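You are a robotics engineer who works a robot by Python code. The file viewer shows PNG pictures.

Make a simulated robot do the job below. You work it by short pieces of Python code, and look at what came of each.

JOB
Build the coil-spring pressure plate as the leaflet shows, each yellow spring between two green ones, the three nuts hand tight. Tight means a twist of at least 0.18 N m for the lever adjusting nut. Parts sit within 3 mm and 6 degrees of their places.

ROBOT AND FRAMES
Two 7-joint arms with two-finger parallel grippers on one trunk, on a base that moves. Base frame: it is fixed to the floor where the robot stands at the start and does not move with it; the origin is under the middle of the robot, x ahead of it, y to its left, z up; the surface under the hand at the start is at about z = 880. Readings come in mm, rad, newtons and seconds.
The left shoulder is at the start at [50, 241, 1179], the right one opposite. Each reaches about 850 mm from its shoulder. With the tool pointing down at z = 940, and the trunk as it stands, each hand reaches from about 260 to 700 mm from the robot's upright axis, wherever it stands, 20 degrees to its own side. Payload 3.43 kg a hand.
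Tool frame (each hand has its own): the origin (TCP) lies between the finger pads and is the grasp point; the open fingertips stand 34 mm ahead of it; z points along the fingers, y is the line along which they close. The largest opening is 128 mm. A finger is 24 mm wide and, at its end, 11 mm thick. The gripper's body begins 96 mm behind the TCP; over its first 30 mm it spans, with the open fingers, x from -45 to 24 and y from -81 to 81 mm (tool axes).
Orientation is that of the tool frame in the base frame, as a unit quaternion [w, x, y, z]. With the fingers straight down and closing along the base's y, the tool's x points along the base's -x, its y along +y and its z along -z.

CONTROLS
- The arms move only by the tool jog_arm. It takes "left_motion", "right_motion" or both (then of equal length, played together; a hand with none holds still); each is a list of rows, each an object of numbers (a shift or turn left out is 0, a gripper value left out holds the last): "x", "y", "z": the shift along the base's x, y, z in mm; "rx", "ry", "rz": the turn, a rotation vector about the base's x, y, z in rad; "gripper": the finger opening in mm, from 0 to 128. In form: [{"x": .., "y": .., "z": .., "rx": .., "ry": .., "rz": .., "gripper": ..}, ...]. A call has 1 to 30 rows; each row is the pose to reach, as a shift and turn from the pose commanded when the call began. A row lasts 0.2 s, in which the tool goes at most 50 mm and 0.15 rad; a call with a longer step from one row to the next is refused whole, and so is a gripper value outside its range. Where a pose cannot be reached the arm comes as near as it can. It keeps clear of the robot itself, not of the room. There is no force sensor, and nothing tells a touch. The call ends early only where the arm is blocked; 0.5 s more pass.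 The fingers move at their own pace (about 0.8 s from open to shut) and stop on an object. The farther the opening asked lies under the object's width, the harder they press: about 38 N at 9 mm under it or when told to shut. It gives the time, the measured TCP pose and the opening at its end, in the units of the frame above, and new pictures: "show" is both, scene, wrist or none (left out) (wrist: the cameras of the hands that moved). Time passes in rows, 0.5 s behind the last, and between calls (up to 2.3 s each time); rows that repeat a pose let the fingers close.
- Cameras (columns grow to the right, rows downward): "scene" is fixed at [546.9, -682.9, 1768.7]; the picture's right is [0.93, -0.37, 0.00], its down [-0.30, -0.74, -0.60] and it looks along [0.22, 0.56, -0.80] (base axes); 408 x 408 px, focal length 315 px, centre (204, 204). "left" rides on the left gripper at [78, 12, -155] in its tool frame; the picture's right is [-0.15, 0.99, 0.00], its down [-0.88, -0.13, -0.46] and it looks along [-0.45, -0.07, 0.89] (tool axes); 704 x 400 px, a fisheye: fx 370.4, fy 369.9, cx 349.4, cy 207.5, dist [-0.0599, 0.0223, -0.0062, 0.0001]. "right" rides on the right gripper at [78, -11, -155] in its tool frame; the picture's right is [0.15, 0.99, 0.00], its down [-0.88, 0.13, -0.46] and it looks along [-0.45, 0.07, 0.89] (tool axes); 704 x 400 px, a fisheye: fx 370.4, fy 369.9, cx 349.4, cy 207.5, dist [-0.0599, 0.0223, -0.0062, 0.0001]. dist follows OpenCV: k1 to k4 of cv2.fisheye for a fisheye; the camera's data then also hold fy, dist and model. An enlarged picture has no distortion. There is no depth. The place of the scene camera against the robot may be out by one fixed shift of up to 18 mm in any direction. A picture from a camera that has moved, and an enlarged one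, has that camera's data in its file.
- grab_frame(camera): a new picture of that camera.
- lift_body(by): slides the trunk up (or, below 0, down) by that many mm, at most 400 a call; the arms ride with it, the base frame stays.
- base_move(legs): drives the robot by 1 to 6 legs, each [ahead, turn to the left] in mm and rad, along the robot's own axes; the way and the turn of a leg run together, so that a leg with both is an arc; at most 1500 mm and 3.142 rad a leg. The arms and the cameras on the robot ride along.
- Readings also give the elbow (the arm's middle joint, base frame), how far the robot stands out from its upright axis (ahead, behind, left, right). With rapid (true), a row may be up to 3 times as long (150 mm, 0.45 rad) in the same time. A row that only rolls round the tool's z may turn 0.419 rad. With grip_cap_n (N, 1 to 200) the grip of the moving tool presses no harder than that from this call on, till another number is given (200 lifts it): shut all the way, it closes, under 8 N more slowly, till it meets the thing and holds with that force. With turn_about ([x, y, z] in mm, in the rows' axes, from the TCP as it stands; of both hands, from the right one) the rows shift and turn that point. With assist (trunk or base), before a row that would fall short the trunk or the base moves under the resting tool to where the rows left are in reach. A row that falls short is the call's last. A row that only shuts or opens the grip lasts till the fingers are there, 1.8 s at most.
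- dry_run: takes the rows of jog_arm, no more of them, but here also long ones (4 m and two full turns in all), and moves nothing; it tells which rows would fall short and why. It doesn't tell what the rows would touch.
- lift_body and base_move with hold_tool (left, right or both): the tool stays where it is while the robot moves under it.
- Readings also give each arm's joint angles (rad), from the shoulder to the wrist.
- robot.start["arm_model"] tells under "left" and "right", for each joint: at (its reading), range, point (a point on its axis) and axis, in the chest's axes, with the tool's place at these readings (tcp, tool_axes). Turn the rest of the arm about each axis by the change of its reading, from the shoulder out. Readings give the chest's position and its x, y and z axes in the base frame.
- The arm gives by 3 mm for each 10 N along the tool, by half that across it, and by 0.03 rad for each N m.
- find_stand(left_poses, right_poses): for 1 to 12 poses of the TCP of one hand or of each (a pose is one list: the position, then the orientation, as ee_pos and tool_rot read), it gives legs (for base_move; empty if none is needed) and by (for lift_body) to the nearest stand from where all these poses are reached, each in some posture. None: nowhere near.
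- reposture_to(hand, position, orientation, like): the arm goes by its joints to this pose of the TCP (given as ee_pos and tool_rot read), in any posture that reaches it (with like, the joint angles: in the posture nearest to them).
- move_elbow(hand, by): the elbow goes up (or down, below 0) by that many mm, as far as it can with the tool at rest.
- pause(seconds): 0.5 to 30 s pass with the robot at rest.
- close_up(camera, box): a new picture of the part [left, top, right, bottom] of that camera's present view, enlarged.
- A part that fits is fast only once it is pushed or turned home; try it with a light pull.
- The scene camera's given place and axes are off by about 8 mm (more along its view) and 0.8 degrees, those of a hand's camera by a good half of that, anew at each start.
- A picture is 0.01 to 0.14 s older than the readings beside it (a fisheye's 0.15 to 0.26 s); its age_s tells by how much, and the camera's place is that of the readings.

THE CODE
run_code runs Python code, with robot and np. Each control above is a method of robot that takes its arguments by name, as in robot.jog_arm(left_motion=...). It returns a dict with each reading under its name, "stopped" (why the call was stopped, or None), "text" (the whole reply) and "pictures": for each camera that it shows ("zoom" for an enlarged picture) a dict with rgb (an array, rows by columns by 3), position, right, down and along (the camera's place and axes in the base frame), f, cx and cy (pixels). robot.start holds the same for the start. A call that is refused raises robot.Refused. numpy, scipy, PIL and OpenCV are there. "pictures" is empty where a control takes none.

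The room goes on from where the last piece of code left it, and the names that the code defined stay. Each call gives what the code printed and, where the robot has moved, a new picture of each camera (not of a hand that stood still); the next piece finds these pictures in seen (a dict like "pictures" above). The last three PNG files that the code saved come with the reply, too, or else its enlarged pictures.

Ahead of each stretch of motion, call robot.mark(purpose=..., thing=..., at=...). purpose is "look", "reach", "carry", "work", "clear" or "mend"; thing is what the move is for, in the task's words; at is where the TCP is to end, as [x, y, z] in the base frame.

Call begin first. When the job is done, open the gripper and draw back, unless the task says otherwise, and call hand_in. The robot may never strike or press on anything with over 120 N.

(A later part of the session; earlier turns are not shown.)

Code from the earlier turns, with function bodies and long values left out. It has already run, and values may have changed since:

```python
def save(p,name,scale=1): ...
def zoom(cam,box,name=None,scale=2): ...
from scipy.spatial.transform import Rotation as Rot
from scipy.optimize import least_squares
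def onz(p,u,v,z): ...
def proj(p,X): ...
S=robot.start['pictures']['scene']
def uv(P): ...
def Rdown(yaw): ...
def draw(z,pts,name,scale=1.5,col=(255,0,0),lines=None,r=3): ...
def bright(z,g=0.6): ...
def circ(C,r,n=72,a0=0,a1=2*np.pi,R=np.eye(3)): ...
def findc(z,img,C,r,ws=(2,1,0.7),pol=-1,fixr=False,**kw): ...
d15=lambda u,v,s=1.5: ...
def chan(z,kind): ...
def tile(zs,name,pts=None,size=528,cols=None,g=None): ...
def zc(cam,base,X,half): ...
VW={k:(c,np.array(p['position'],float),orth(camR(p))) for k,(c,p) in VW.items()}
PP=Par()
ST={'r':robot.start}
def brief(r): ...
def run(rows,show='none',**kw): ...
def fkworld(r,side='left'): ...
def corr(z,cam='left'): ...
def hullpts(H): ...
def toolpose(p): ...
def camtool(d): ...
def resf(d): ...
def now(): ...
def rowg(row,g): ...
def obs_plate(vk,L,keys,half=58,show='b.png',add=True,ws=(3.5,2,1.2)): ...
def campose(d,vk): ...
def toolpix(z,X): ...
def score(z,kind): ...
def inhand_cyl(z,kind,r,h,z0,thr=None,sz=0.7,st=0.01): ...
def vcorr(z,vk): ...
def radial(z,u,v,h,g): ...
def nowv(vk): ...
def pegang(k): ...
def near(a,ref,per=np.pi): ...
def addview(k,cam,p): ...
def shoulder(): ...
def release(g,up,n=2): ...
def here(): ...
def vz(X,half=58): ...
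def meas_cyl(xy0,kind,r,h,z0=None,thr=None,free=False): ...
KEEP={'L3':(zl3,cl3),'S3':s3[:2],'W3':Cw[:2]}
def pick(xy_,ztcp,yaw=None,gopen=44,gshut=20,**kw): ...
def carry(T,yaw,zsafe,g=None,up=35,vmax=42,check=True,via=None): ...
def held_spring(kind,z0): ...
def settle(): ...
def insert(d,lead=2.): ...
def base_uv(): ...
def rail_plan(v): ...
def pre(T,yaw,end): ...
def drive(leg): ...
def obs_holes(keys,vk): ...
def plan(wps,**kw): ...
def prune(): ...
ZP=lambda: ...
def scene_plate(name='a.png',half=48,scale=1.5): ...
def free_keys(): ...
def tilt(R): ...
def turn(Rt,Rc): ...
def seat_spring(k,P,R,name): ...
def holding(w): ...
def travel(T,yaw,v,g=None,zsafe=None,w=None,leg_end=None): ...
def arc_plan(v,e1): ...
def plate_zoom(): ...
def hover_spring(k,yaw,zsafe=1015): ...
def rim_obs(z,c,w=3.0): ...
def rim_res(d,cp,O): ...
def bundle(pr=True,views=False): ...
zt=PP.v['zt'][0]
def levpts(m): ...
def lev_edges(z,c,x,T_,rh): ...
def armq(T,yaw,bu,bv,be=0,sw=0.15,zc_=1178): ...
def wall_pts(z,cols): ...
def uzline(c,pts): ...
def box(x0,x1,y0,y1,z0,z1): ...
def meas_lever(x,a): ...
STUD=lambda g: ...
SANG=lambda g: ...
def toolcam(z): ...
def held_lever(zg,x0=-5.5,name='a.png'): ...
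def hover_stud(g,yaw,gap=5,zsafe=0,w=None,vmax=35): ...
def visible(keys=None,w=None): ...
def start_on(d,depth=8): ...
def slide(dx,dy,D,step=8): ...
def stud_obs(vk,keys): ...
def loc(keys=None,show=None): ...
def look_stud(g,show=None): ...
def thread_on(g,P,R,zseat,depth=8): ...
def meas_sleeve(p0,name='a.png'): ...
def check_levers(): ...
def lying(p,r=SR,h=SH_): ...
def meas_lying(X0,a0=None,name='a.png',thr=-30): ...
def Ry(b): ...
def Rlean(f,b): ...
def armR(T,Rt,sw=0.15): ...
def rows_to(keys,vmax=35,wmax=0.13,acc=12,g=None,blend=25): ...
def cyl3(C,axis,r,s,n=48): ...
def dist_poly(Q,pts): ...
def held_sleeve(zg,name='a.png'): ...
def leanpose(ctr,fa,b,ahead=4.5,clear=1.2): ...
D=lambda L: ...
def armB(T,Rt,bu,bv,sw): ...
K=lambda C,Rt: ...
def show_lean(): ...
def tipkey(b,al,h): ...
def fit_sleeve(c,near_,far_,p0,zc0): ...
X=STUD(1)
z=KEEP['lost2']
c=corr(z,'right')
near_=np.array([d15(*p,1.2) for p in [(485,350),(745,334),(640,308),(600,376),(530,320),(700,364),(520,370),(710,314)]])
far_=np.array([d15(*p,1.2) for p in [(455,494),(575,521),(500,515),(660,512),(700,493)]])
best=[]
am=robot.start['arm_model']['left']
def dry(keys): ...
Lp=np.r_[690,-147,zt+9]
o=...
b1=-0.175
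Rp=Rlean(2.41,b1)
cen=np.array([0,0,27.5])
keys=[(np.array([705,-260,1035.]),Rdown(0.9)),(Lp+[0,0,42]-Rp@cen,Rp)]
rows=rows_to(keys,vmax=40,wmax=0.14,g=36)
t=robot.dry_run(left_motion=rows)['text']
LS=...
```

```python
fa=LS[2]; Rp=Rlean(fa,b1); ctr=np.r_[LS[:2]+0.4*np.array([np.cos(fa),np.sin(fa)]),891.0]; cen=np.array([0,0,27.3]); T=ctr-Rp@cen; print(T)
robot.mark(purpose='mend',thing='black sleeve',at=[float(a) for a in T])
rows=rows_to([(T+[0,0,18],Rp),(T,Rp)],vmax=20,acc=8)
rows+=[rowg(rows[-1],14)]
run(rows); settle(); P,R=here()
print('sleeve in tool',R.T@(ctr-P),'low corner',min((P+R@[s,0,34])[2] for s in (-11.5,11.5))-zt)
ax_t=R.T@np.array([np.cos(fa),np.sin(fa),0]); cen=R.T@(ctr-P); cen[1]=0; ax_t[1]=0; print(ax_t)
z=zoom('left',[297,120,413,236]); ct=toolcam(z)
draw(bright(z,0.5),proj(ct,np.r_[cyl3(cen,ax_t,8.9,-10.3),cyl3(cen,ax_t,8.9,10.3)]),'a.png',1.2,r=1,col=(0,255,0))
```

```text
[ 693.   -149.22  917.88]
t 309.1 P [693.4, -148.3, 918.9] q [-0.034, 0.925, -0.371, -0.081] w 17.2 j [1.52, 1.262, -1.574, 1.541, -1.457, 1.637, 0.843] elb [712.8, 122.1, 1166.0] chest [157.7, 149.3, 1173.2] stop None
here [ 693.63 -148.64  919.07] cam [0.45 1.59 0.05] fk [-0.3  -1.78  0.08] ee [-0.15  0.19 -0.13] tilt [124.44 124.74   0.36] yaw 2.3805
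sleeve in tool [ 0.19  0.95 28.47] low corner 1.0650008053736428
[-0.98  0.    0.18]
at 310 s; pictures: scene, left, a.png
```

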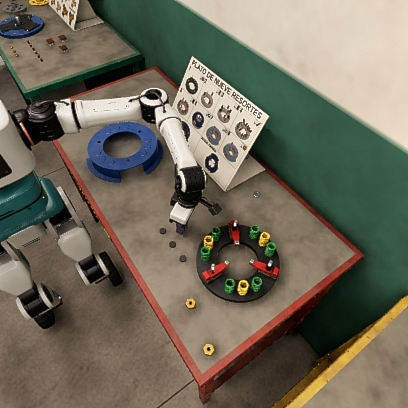

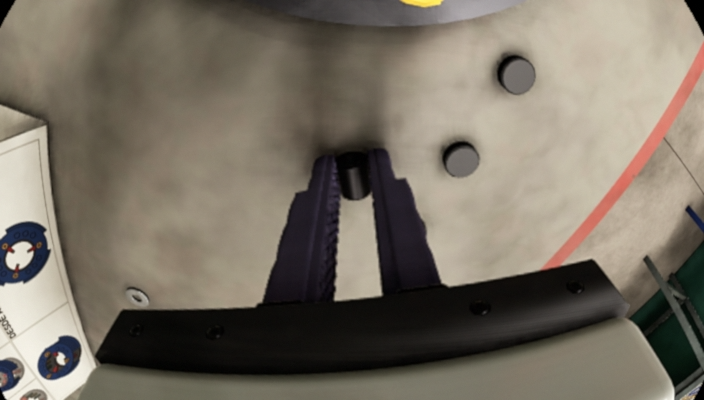

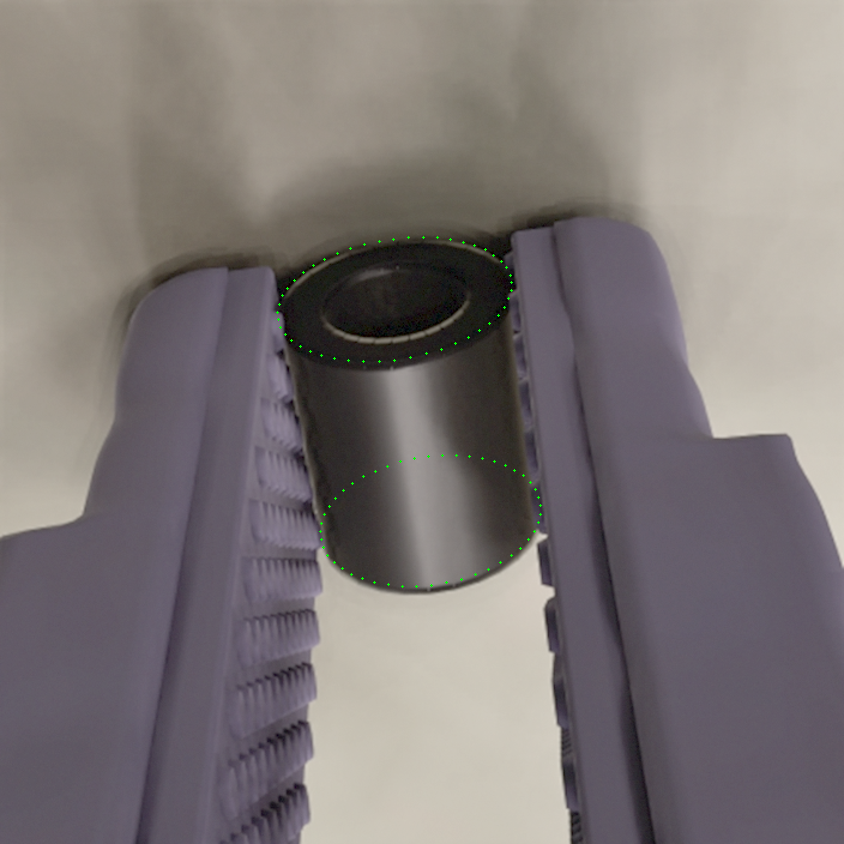

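```python
cen=np.array([-0.3,0,28.2]); ax_t=np.array([-np.cos(0.177),0,np.sin(0.177)]); HOLD=cen+10.5*ax_t
C0=P+R@cen; bf=np.pi/2-0.177
for f_ in (2.8,2.95,3.1,3.25):
    Rs_=Rlean(f_,bf); print(Rs_@ax_t)
    keys=[K(C0+[0,0,40],Rlean(fa+0.03,b1+0.08)),K(np.array([690,-230,985.]),Rlean(0.5*(fa+f_),0.6)),K(X+[-3,4,42],Rs_),K(X+[0,0,17.5],Rs_)]
    rows=rows_to(keys,vmax=28,wmax=0.10,acc=8); rows2=rows+[dict(rows[-1],z=rows[-1]['z']-30)]
    d=robot.dry_run(left_motion=rows2); print(f_,len(rows),d['text'][:400])
print(d.keys())
```

```text
[-0.  0. -1.]
2.8 21 every row is in reach
[-0.  0. -1.]
2.95 22 every row is in reach
[-0.  0. -1.]
3.1 22 every row is in reach
[-0. -0. -1.]
3.25 23 every row is in reach
dict_keys(['stopped', 'text', 'every row is in reach', 'pictures'])
at 310 s; pictures: scene
```

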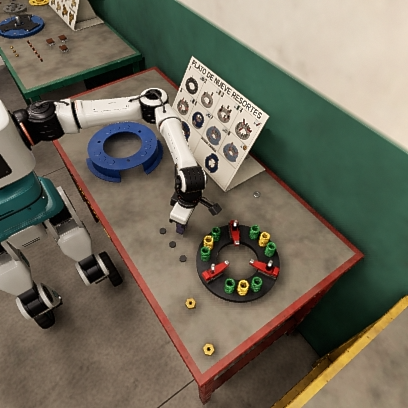

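```python
f_=3.05; Rs_=Rlean(f_,bf)
keys=[K(C0+[0,0,40],Rlean(fa+0.03,b1+0.08)),K(np.array([690,-230,985.]),Rlean(0.5*(fa+f_),0.6)),K(X+[-3,4,42],Rs_),K(X+[0,0,18.5],Rs_)]
rows=rows_to(keys,vmax=26,wmax=0.095,acc=7); print(len(rows))
assert robot.dry_run(left_motion=rows)['every row is in reach']
robot.mark(purpose='carry',thing='black sleeve',at=[float(a) for a in keys[-1][0]])
run(rows); holding(17.2); settle(); now(); P,R=look_stud(1); show_lean()
```

```text
23
Traceback (most recent call last):
  File "code118", line 5, in <module>
    assert robot.dry_run(left_motion=rows)['every row is in reach']
           ~~~~~~~~~~~~~~~~~~~~~~~~~~~~~~~^^^^^^^^^^^^^^^^^^^^^^^^^
AssertionError
at 310 s; pictures: scene
```

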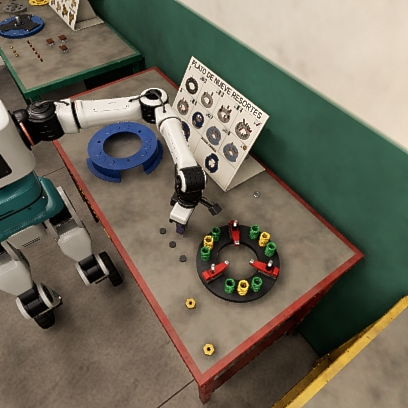

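```python
d=robot.dry_run(left_motion=rows); print(d)
if d['text'].startswith('every row is in reach'):
    robot.mark(purpose='carry',thing='black sleeve',at=[float(a) for a in keys[-1][0]])
    run(rows); holding(17.2); settle(); now(); P,R=look_stud(1); show_lean()
```

```text
{'stopped': None, 'text': 'every row is in reach', 'every row is in reach': '', 'pictures': {}}
t 314.6 P [693.3, -332.7, 993.9] q [0.028, 0.766, -0.035, 0.642] w 17.2 j [1.642, 0.459, -2.155, 1.375, -2.524, 1.902, 2.211] elb [593.9, -86.2, 1181.3] chest [157.8, 150.0, 1171.4] stop None
here [ 693.29 -333.39  993.29] cam [0.54 0.35 0.31] fk [-0.62 -1.13 -0.88] ee [0.08 0.78 0.58] tilt [ -126.24 -1387.73    -3.04] yaw 3.0483
s0 [-0.11  0.9   0.  ] 3.78 0.2 BAD | s2 [-3.85 -0.03  0.  ] 3.31 0.14 BAD | 
loc pts 0 res [] rim 23 0.07 n [-0.53 -0.18  0.78 -0.28 -0.13 -0.07] sd [0.36 0.38 0.34] P [ 693.31 -333.26  994.39] tilt [ -126.57 -1387.85    -2.85]
to stud top [ 1.    0.19 -9.45] in tool axes [-9.14 -0.24  2.63] yaw 3.048
axis [ 0.0002  0.0041 -1.    ]
at 315 s; pictures: scene, left, a.png, b.png
```

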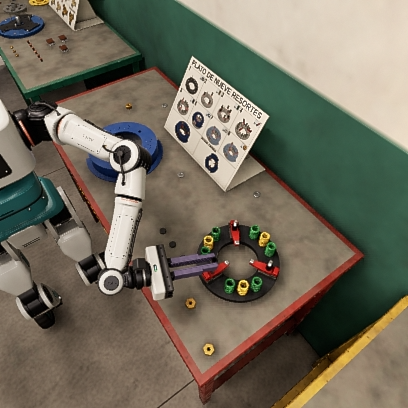

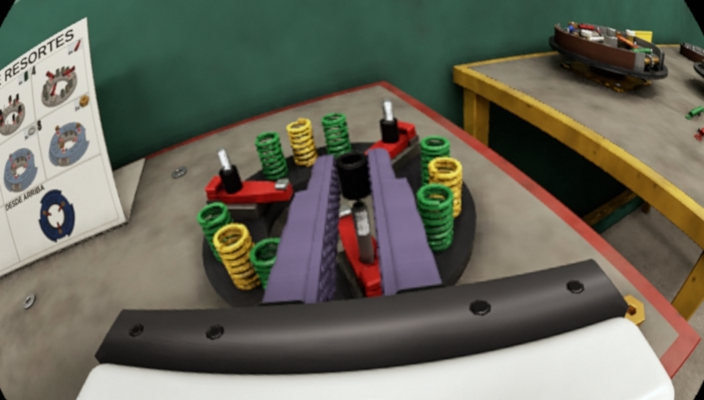

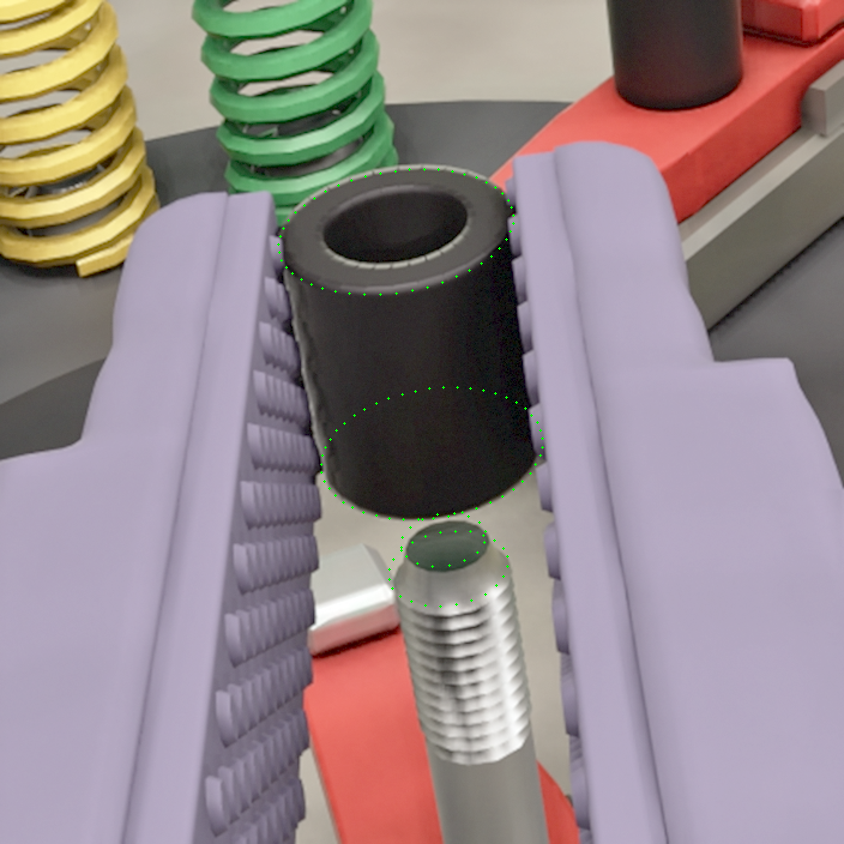

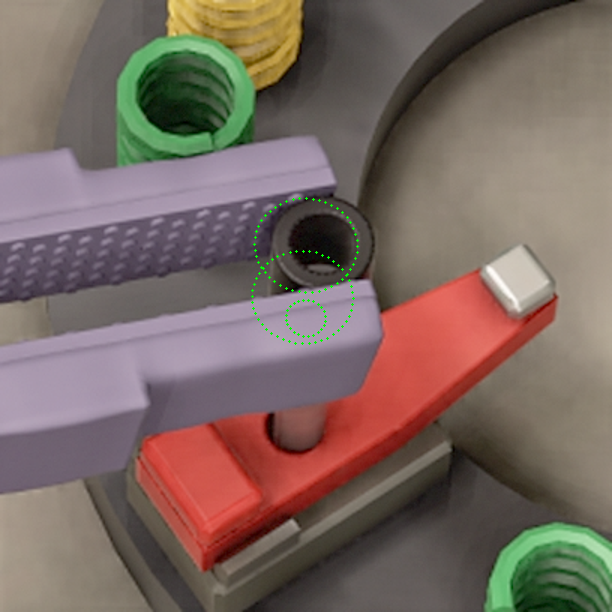

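```python
zl=zoom('left',[297,130,413,246]); cl=vcorr(zl,ST['vk'])
zs_=zc('scene',corr(S,'scene'),X+[0,0,5],20); cs_=corr(zs_,'scene')
A=np.array([cl['right'],cl['down'],cs_['right'],cs_['down']]); b=np.array([-0.17,-0.33,2.33,0.17]); W=np.array([3,3,1,1.])
dl=np.linalg.lstsq(A*W[:,None],b*W,rcond=None)[0]; print(dl,A@dl-b)
tips=np.array([P+R@[sx*11.5,sy*(17.2/2+1.14),34] for sx in (1,-1) for sy in (1,-1)])
pts=np.r_[proj(cs_,tips),proj(cs_,np.array([X-[0,0,h] for h in range(0,42,4)])),proj(cs_,cyl3(P+R@cen+dl,R@ax_t,8.9,-10.3))]
draw(bright(zs_,0.6),pts,'a.png',2,r=3,col=(0,255,0))
zs=[];ps=[]
for g in (0,2):
    z,c=vz(STUD(g)-[0,0,15],35); zs.append(z); ps.append(proj(c,np.r_[circ(STUD(g),3.5,16),circ(STUD(g)-[0,0,3],5,16)]))
tile(zs,'b.png',ps,size=600,g=0.7)
```

```text
[ 2.56  0.1  -1.53] [ 0.01  0.01  0.01 -0.08]
at 315 s; pictures: a.png, b.png
```

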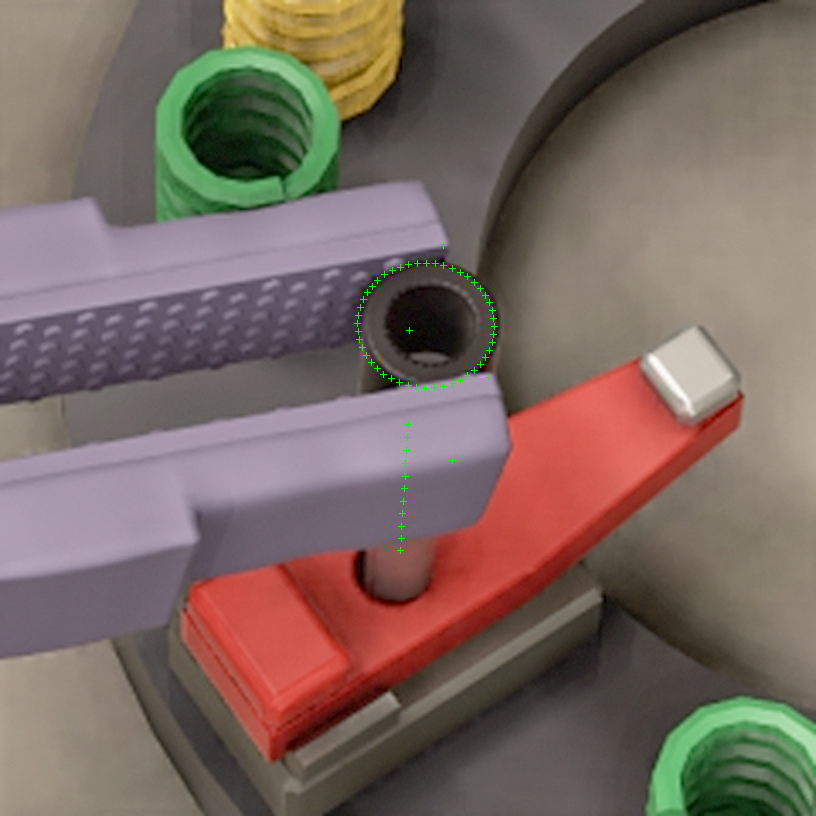

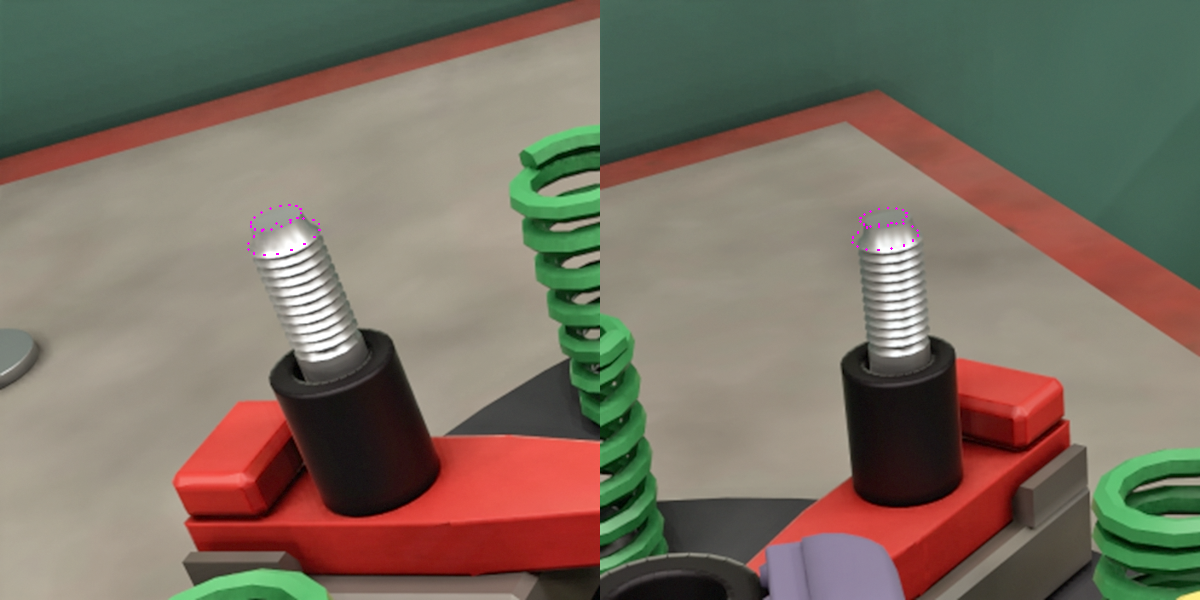

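```python
cen=cen+R.T@np.array([2.3,0.1,-1.4]); cen[1]=0; HOLD=cen+10.5*ax_t; print(cen)
d=X-(P+R@HOLD); print(d)
robot.mark(purpose='carry',thing='black sleeve',at=[float(a) for a in P+d-[0,0,22]])
run(start_on(d,8)); holding(17.2); settle(); now(); P,R=look_stud(1); show_lean()
```

```text
[-1.28  0.   30.69]
[-1.27  0.39 -8.05]
t 316.4 P [690.2, -332.9, 975.5] q [0.031, 0.765, -0.038, 0.642] w 17.2 j [1.606, 0.449, -2.159, 1.356, -2.534, 1.895, 2.238] elb [590.1, -88.2, 1171.1] chest [157.7, 149.8, 1171.4] stop None
here [ 690.98 -332.53  975.9 ] cam [0.17 1.02 0.63] fk [ 0.63 -0.74 -0.4 ] ee [-0.81 -0.28 -0.23] tilt [ -129.39 -1387.9     -1.4 ] yaw 3.0474
s0 [4.68 1.54 0.  ] 3.38 0.15 BAD | s2 [2.12 1.77 0.  ] 3.8 0.23 BAD | 
loc pts 0 res [] rim 22 0.06 n [ 0.47 -0.75  0.59 -0.28 -0.42 -0.36] sd [0.35 0.38 0.34] P [ 691.66 -332.34  977.19] tilt [ -130.13 -1388.28    -1.24]
to stud top [ 0.37 -0.45  9.13] in tool axes [ 9.06  0.4  -1.2 ] yaw 3.047
axis [ 0.0007  0.0017 -1.    ]
at 317 s; pictures: scene, left, a.png, b.png
```

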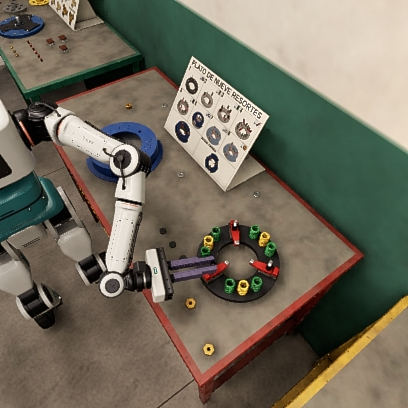

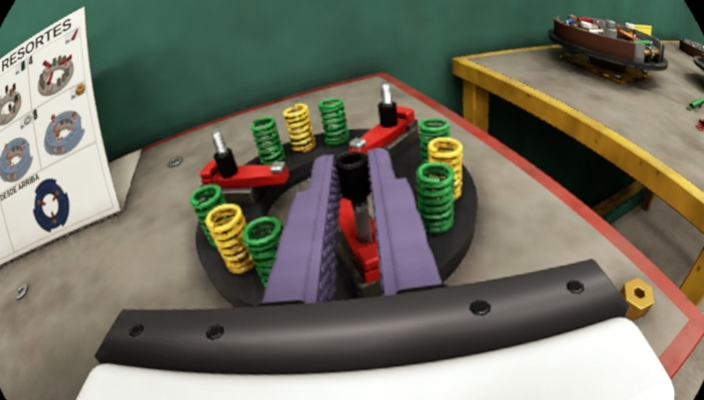

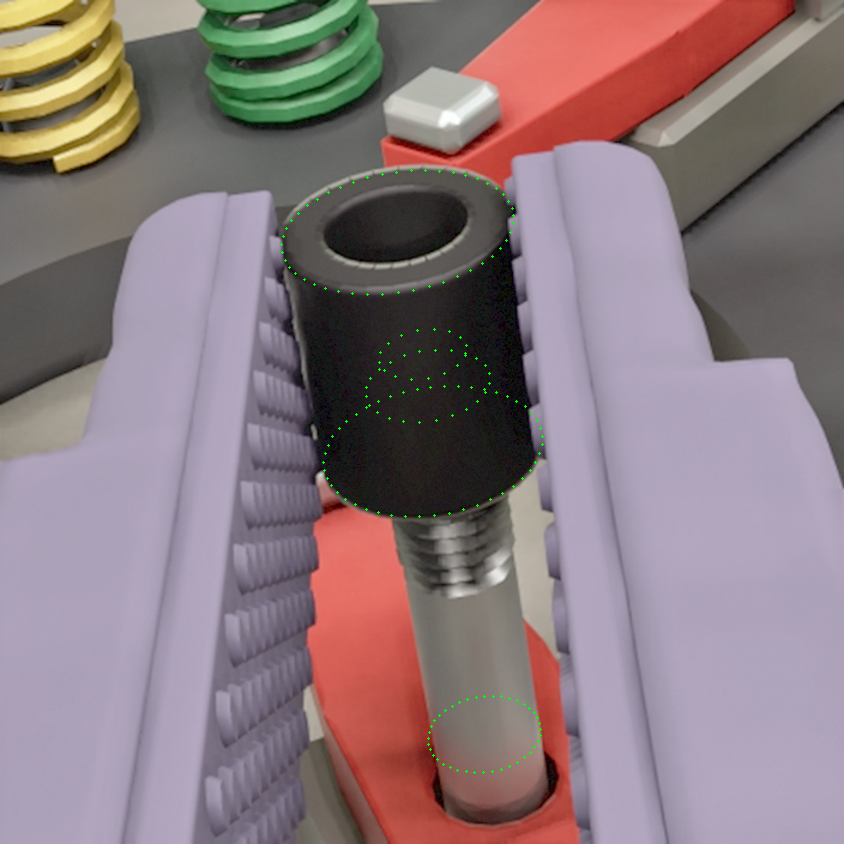

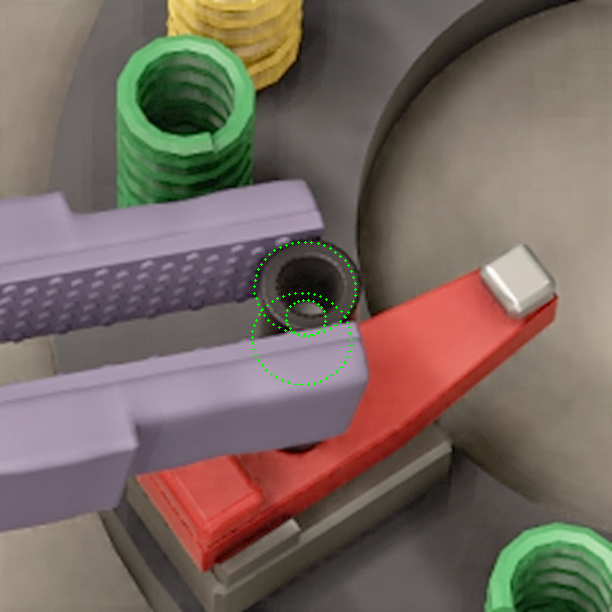

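```python
D_=(P+R@HOLD)[2]-940
rows=slide(0.1,-0.25,D_); rows+=[rowg(rows[-1],28)]
run(rows); settle(); P,R=here()
z,c=vz(X-[0,0,25],58); save(bright(z,0.6),'a.png',1.2)
scene_plate('b.png')
```

```text
t 318.4 P [690.8, -332.4, 955.3] q [0.028, 0.765, -0.036, 0.642] w 28.2 j [1.56, 0.428, -2.162, 1.312, -2.543, 1.878, 2.257] elb [583.0, -86.5, 1157.4] chest [157.8, 150.0, 1171.4] stop None
here [ 691.59 -332.75  955.73] cam [1.37 0.48 0.65] fk [-0.55 -0.93 -0.28] ee [-0.82  0.44 -0.37] tilt [ -126.4  -1389.06    -2.94] yaw 3.0483
at 319 s; pictures: scene, left, a.png, b.png
```

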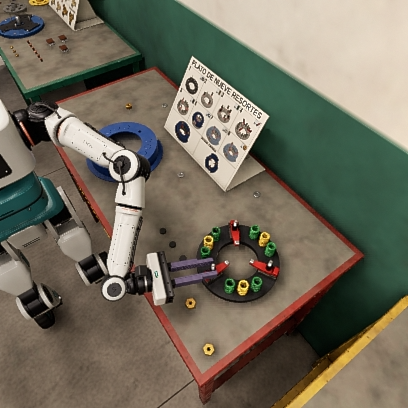

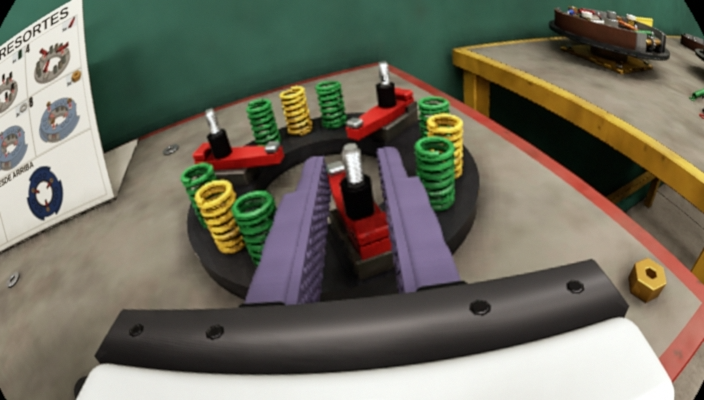

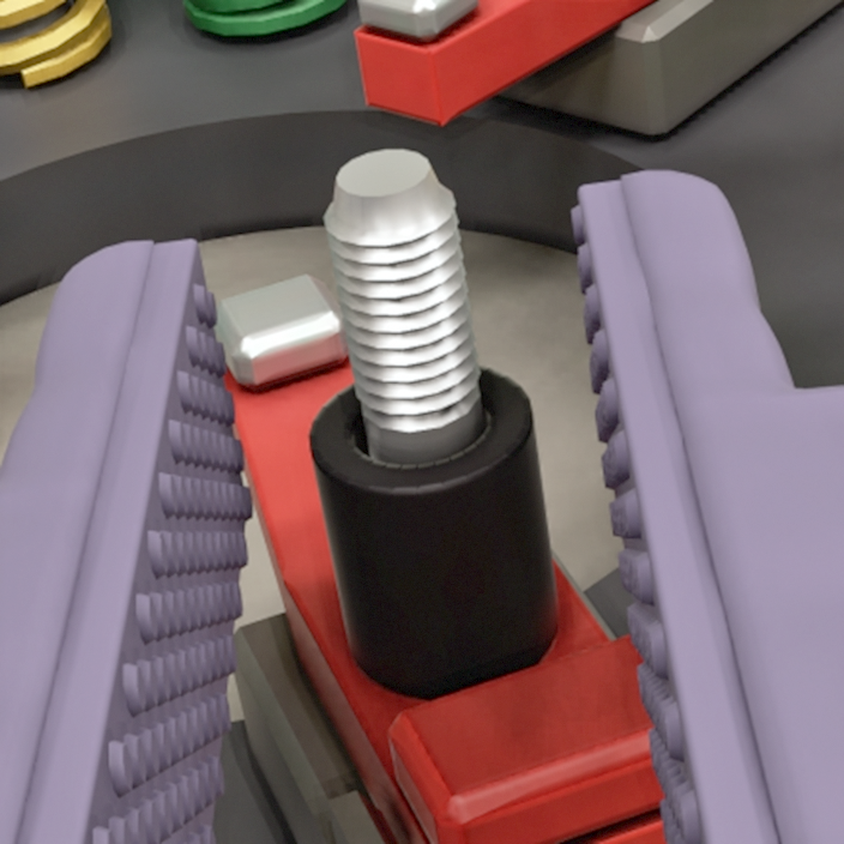

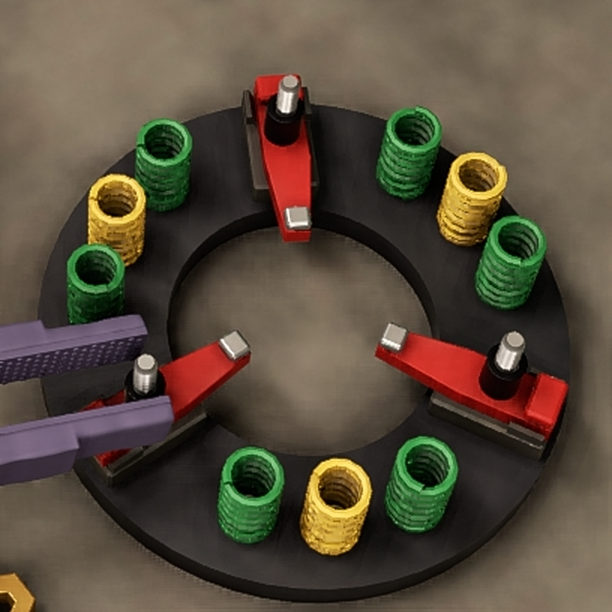

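```python
for k in ('cov','cov2','cov3'):
    o=KEEP[k]; print(k,type(o),[type(a) if not isinstance(a,str) else a for a in o] if isinstance(o,(tuple,list)) else o.keys())
def kz(k):
    o=KEEP[k]
    if isinstance(o,(tuple,list)):
        z=[a for a in o if isinstance(a,dict)][0]; vk=[a for a in o if isinstance(a,str)]
        return z,(vk[0] if vk else None)
    return o,None
for k,n in zip(('cov','cov2','cov3'),'abc'):
    z,vk=kz(k); print(vk,vk in VW, z['position'],z['f'],z['rgb'].shape); save(bright(z,0.6),n+'.png',1.4)
```

```text
cov <class 'tuple'> [<class 'dict'>, <class 'dict'>]
cov2 <class 'tuple'> [<class 'dict'>, <class 'dict'>]
cov3 <class 'tuple'> [<class 'dict'>, <class 'dict'>]
None False [ 529.9  328.  1174.2] 511.1 (704, 704, 3)
None False [ 495.1  516.2 1181.1] 424.0 (704, 704, 3)
None False [ 910.6  473.2 1057.7] 523.5 (704, 704, 3)
at 319 s; pictures: a.png, b.png, c.png
```

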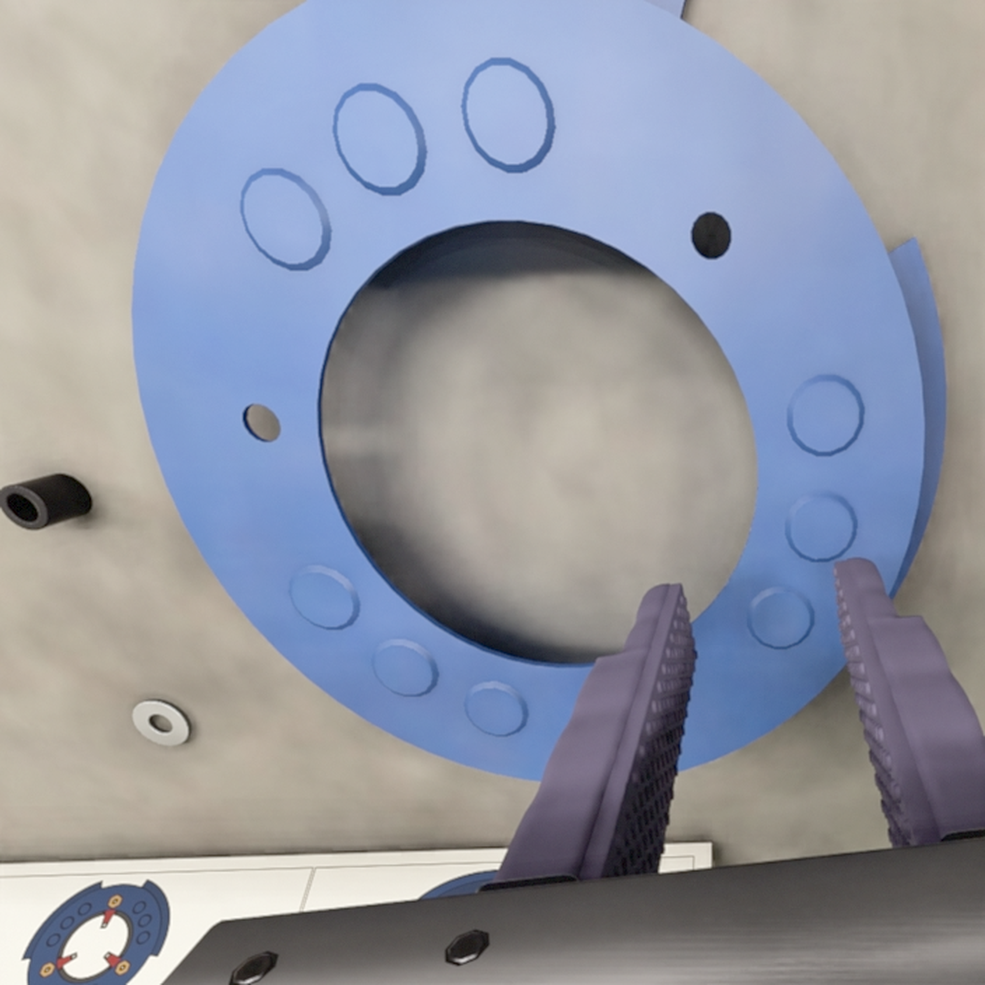

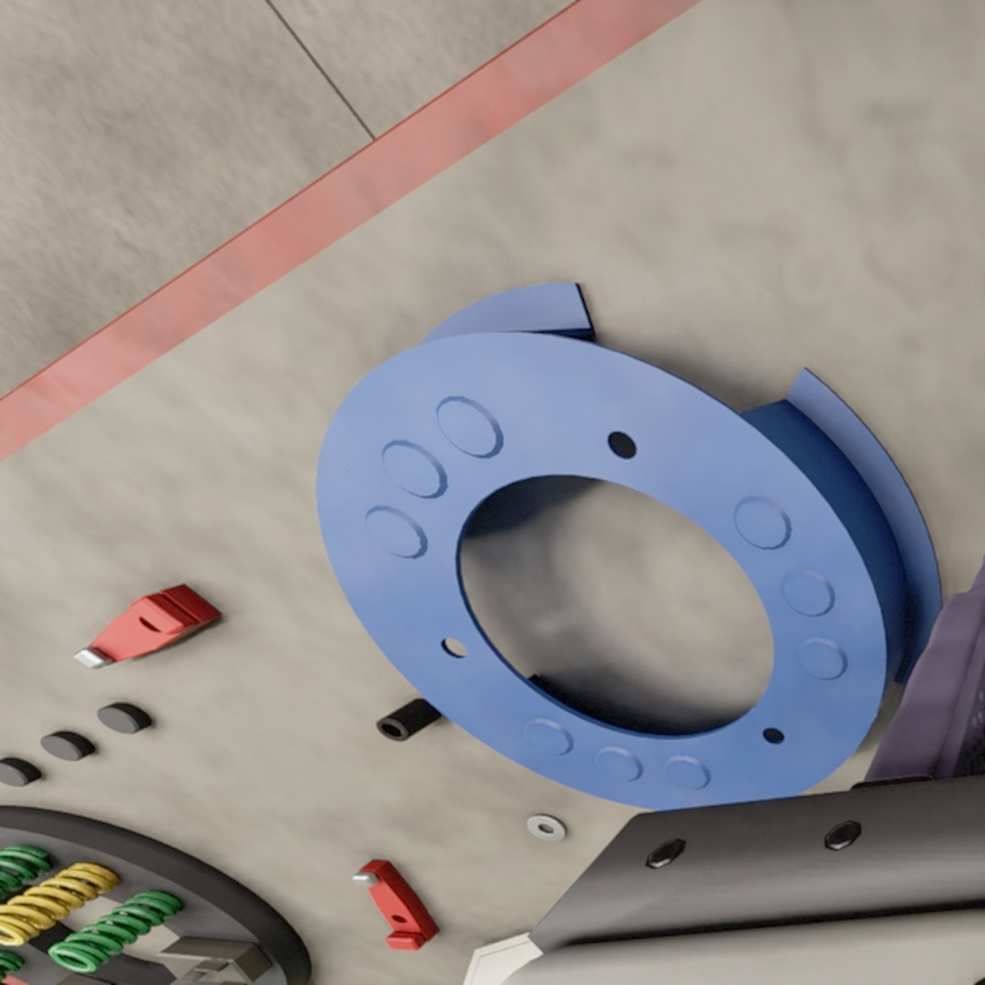

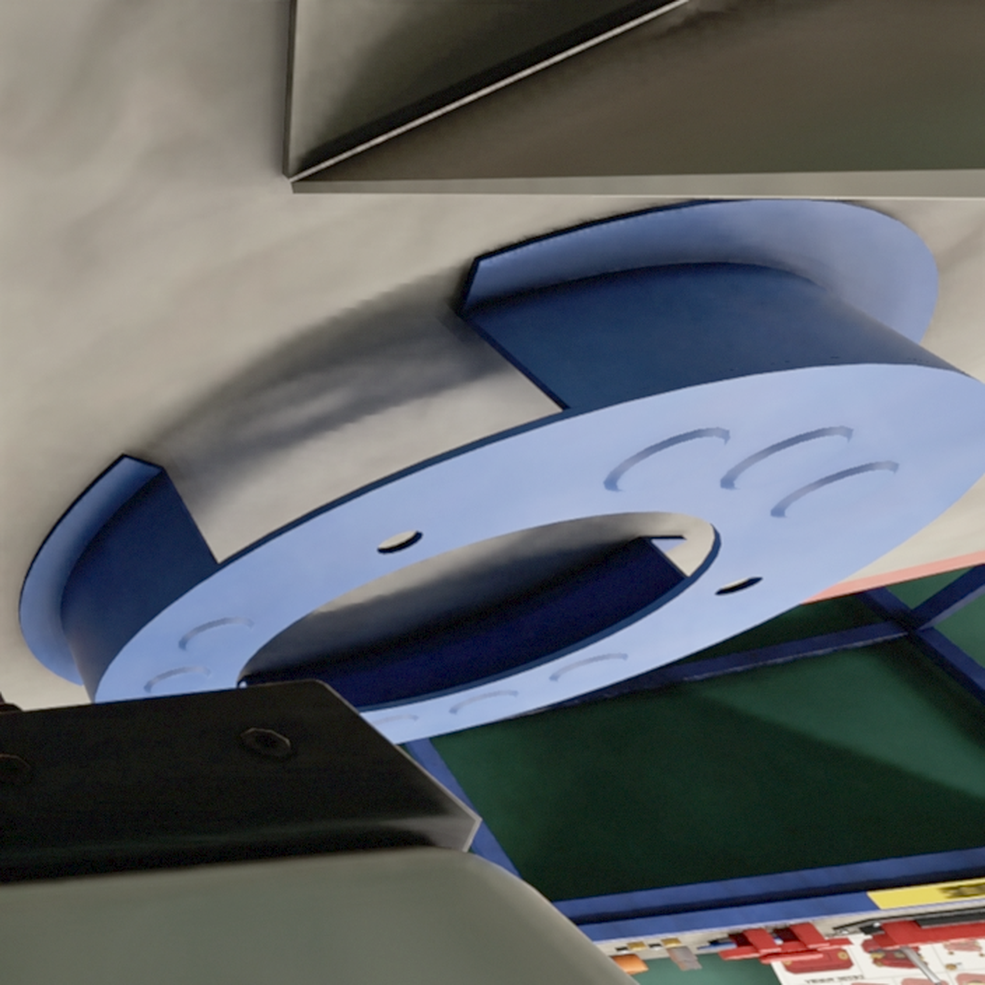

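```python
z,c=KEEP['cov']; cv=PP.v['cover']; Ct=np.r_[cv[:2],zt+cv[3]]
img=chan(z,'b')
for r0,pol in ((70,1),(135,-1)):
    C,rr,e,Q=findc(c,img,Ct,r0,ws=(8,4,2,1.2),pol=pol,n=180); print(C,rr,e,len(Q))
for k,pts in (('cov',[(917,238),(893,254),(946,420)]),('cov2',[(578,283),(590,330),(806,368),(787,399),(941,590)]),('cov3',[(125,456),(165,468),(479,259),(463,313)])):
    z,c=KEEP[k]
    for p in pts:
        Q=onz(c,*d15(*p,1.4),zt+3)-Ct; print(k,round(np.hypot(*Q[:2]),1),round(np.degrees((np.arctan2(Q[1],Q[0])-cv[2]+np.pi/3)%(2*np.pi/3)-np.pi/3),1),end=' | ')
print()
RG=102
for ga,yw,Cc,zz in ((cv[2]+np.pi,cv[2]+np.pi/2-2*np.pi,cv[:2],922),(cv[2]+np.pi,cv[2]+np.pi/2-2*np.pi,cv[:2],1020),(SANG(0)+np.pi/3,SANG(0)+np.pi/3-np.pi/2,PP.v['plate'][:2],1020),(SANG(0)+np.pi/3,SANG(0)+np.pi/3-np.pi/2,PP.v['plate'][:2],940)):
    T=np.r_[Cc+RG*np.array([np.cos(ga),np.sin(ga)]),zz]
    for sw in (0.15,0.5):
        o=armR(T,Rdown(yw),sw); print(np.round(uv(T)),round(yw,2),sw,np.round(o[0],2),np.round(np.r_[uv(o[1]),o[1][2]]))
```

```text
[595.59 265.01 929.77] 73.3255707088926 0.11675120440584408 176
[595.81 264.88 929.77] 129.67693530082994 0.07599439455207713 160
cov 148.0 -19.6 | cov 138.8 -19.7 | cov 146.7 -44.2 | cov2 150.1 19.0 | cov2 131.2 19.6 | cov2 150.6 -19.9 | cov2 132.1 -19.8 | cov2 147.8 50.1 | cov3 151.5 19.4 | cov3 132.4 19.1 | cov3 151.1 -18.9 | cov3 131.0 -19.1 | 
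[718.  46.] -2.08 0.15 [ 1.44  2.62 -1.61  2.29 -1.56  1.41  2.05] [ 599.  318. 1204.]
[718.  46.] -2.08 0.5 [ 1.08  2.62 -1.59  2.29 -1.41  1.09  2.02] [ 602.  288. 1293.]
[718.  46.] -2.08 0.15 [ 1.28  2.67 -1.24  2.25 -1.25  1.55  1.99] [ 585.  316. 1255.]
[718.  46.] -2.08 0.5 [ 0.96  2.77 -1.27  2.25 -1.09  1.26  1.87] [ 559.  287. 1339.]
[ 664. -411.] 0.74 0.15 [ 1.97  1.   -1.95  1.16 -1.36  1.62 -0.94] [ 682. -111. 1237.]
[ 664. -411.] 0.74 0.5 [-0.91  2.26  0.68  1.16 -1.06  1.44 -1.01] [ 663. -112. 1286.]
[ 664. -411.] 0.74 0.15 [ 1.75  1.04 -1.84  1.21 -1.44  1.49 -0.92] [ 688. -112. 1197.]
[ 664. -411.] 0.74 0.5 [ 2.05  0.93 -2.39  1.21 -1.15  1.3  -0.98] [ 673. -119. 1249.]
at 319 s; pictures: none, as the robot has not moved
```

```python
RG=101.5; CV=np.array([596.6,265.4]); ga=cv[2]+np.pi; ywc=ga-1.5*np.pi
Tc=np.r_[CV+RG*np.array([np.cos(ga),np.sin(ga)]),1010]
leg,end=rail_plan(270); T0,yw=pre(Tc,ywc,end); print(leg,end,T0,uv(T0),yw)
for bv in (270,):
    for zz in (922,1020):
        print(armB(np.r_[Tc[:2],zz],Rdown(ywc),end[0],bv,0.2))
gp=SANG(2)+np.pi/3
for bv in (-130,-180):
    for zz in (940,1020):
        print(armB(np.r_[PP.v['plate'][:2]+RG*np.array([np.cos(gp),np.sin(gp)]),zz],Rdown(gp+np.pi/2),end[0],bv,0.2))
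P,R=nowv(ST['vk'])
keys=[(P+[-10,1,42],R),(P+[10,40,85],Rlean(2.7,0.9)),(np.r_[T0[:2]*0.6+P[:2]*0.4,1035],Rlean(1.8,0.3)),(T0,Rdown(yw))]
rows=rows_to(keys,vmax=40,wmax=0.14); rows[5]['gripper']=76.; print(len(rows),rows[5])
t=robot.dry_run(left_motion=rows)['text']; print(t)
if t.startswith('every row is in reach'):
    robot.mark(purpose='clear',thing='black sleeve',at=[float(a) for a in keys[1][0]])
    run(rows); ST['yaw']=ywc
    robot.mark(purpose='reach',thing='blue cover',at=[float(a) for a in Tc])
    drive(leg); settle(); P,R=here(); save(ST['L'],'a.png',1.5)
```

```text
[-161.99776481291076, -0.0034640546264795126] [188.3  270.    -1.33] [ 724.82   60.56 1010.  ] [ 718.32 -114.19] 1.0629493004149104
(array([ 1.26,  2.06, -1.45,  2.11, -1.52,  1.37, -0.7 ]), array([ 712.75,  340.75, 1217.12]))
(array([ 1.02,  2.15, -0.99,  2.07, -1.27,  1.52, -0.75]), array([ 698.59,  345.9 , 1266.77]))
(array([-0.36,  1.7 ,  0.2 ,  1.35, -1.42,  1.44, -0.22]), array([ 736.34, -213.9 , 1210.65]))
(array([-0.18,  1.82,  0.12,  1.31, -1.32,  1.57, -0.24]), array([ 729.23, -213.89, 1250.25]))
(array([ 0.71,  1.75, -0.86,  1.51, -1.43,  1.43, -0.22]), array([ 737.32, -214.15, 1214.65]))
(array([ 0.43,  1.86, -0.48,  1.48, -1.31,  1.56, -0.24]), array([ 729.66, -213.71, 1254.36]))
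23 {'x': 7.67124281556739, 'y': 35.64544796440645, 'z': 79.96455911098771, 'rx': 0.11317035542454681, 'ry': 0.42486706132634694, 'rz': -0.3011590101832001, 'gripper': 76.0}
every row is in reach
t 324.0 P [726.7, 61.3, 1008.5] q [0.0, -0.508, 0.861, -0.001] w 76.5 j [1.841, 2.0, -1.501, 2.07, -1.517, 1.902, -0.677] elb [659.6, 337.6, 1146.2] chest [159.1, 150.6, 1174.5] stop None
t 325.6 P [688.6, 206.2, 1009.5] q [0.0, -0.508, 0.862, -0.001] w 76.5 j [1.841, 2.0, -1.499, 2.072, -1.517, 1.902, -0.675] elb [622.8, 485.3, 1146.1] chest [121.8, 300.2, 1175.4] stop None
base [189.93 262.45   0.  ] None
here [ 690.68  207.24 1009.61] cam [ 2.14 -0.13 -0.34] fk [-0.06  1.15  0.57] ee [-2.08 -1.02 -0.24] tilt [-0.02 -2.15  0.  ] yaw 1.0629
at 326 s; pictures: scene, right, left, a.png
```

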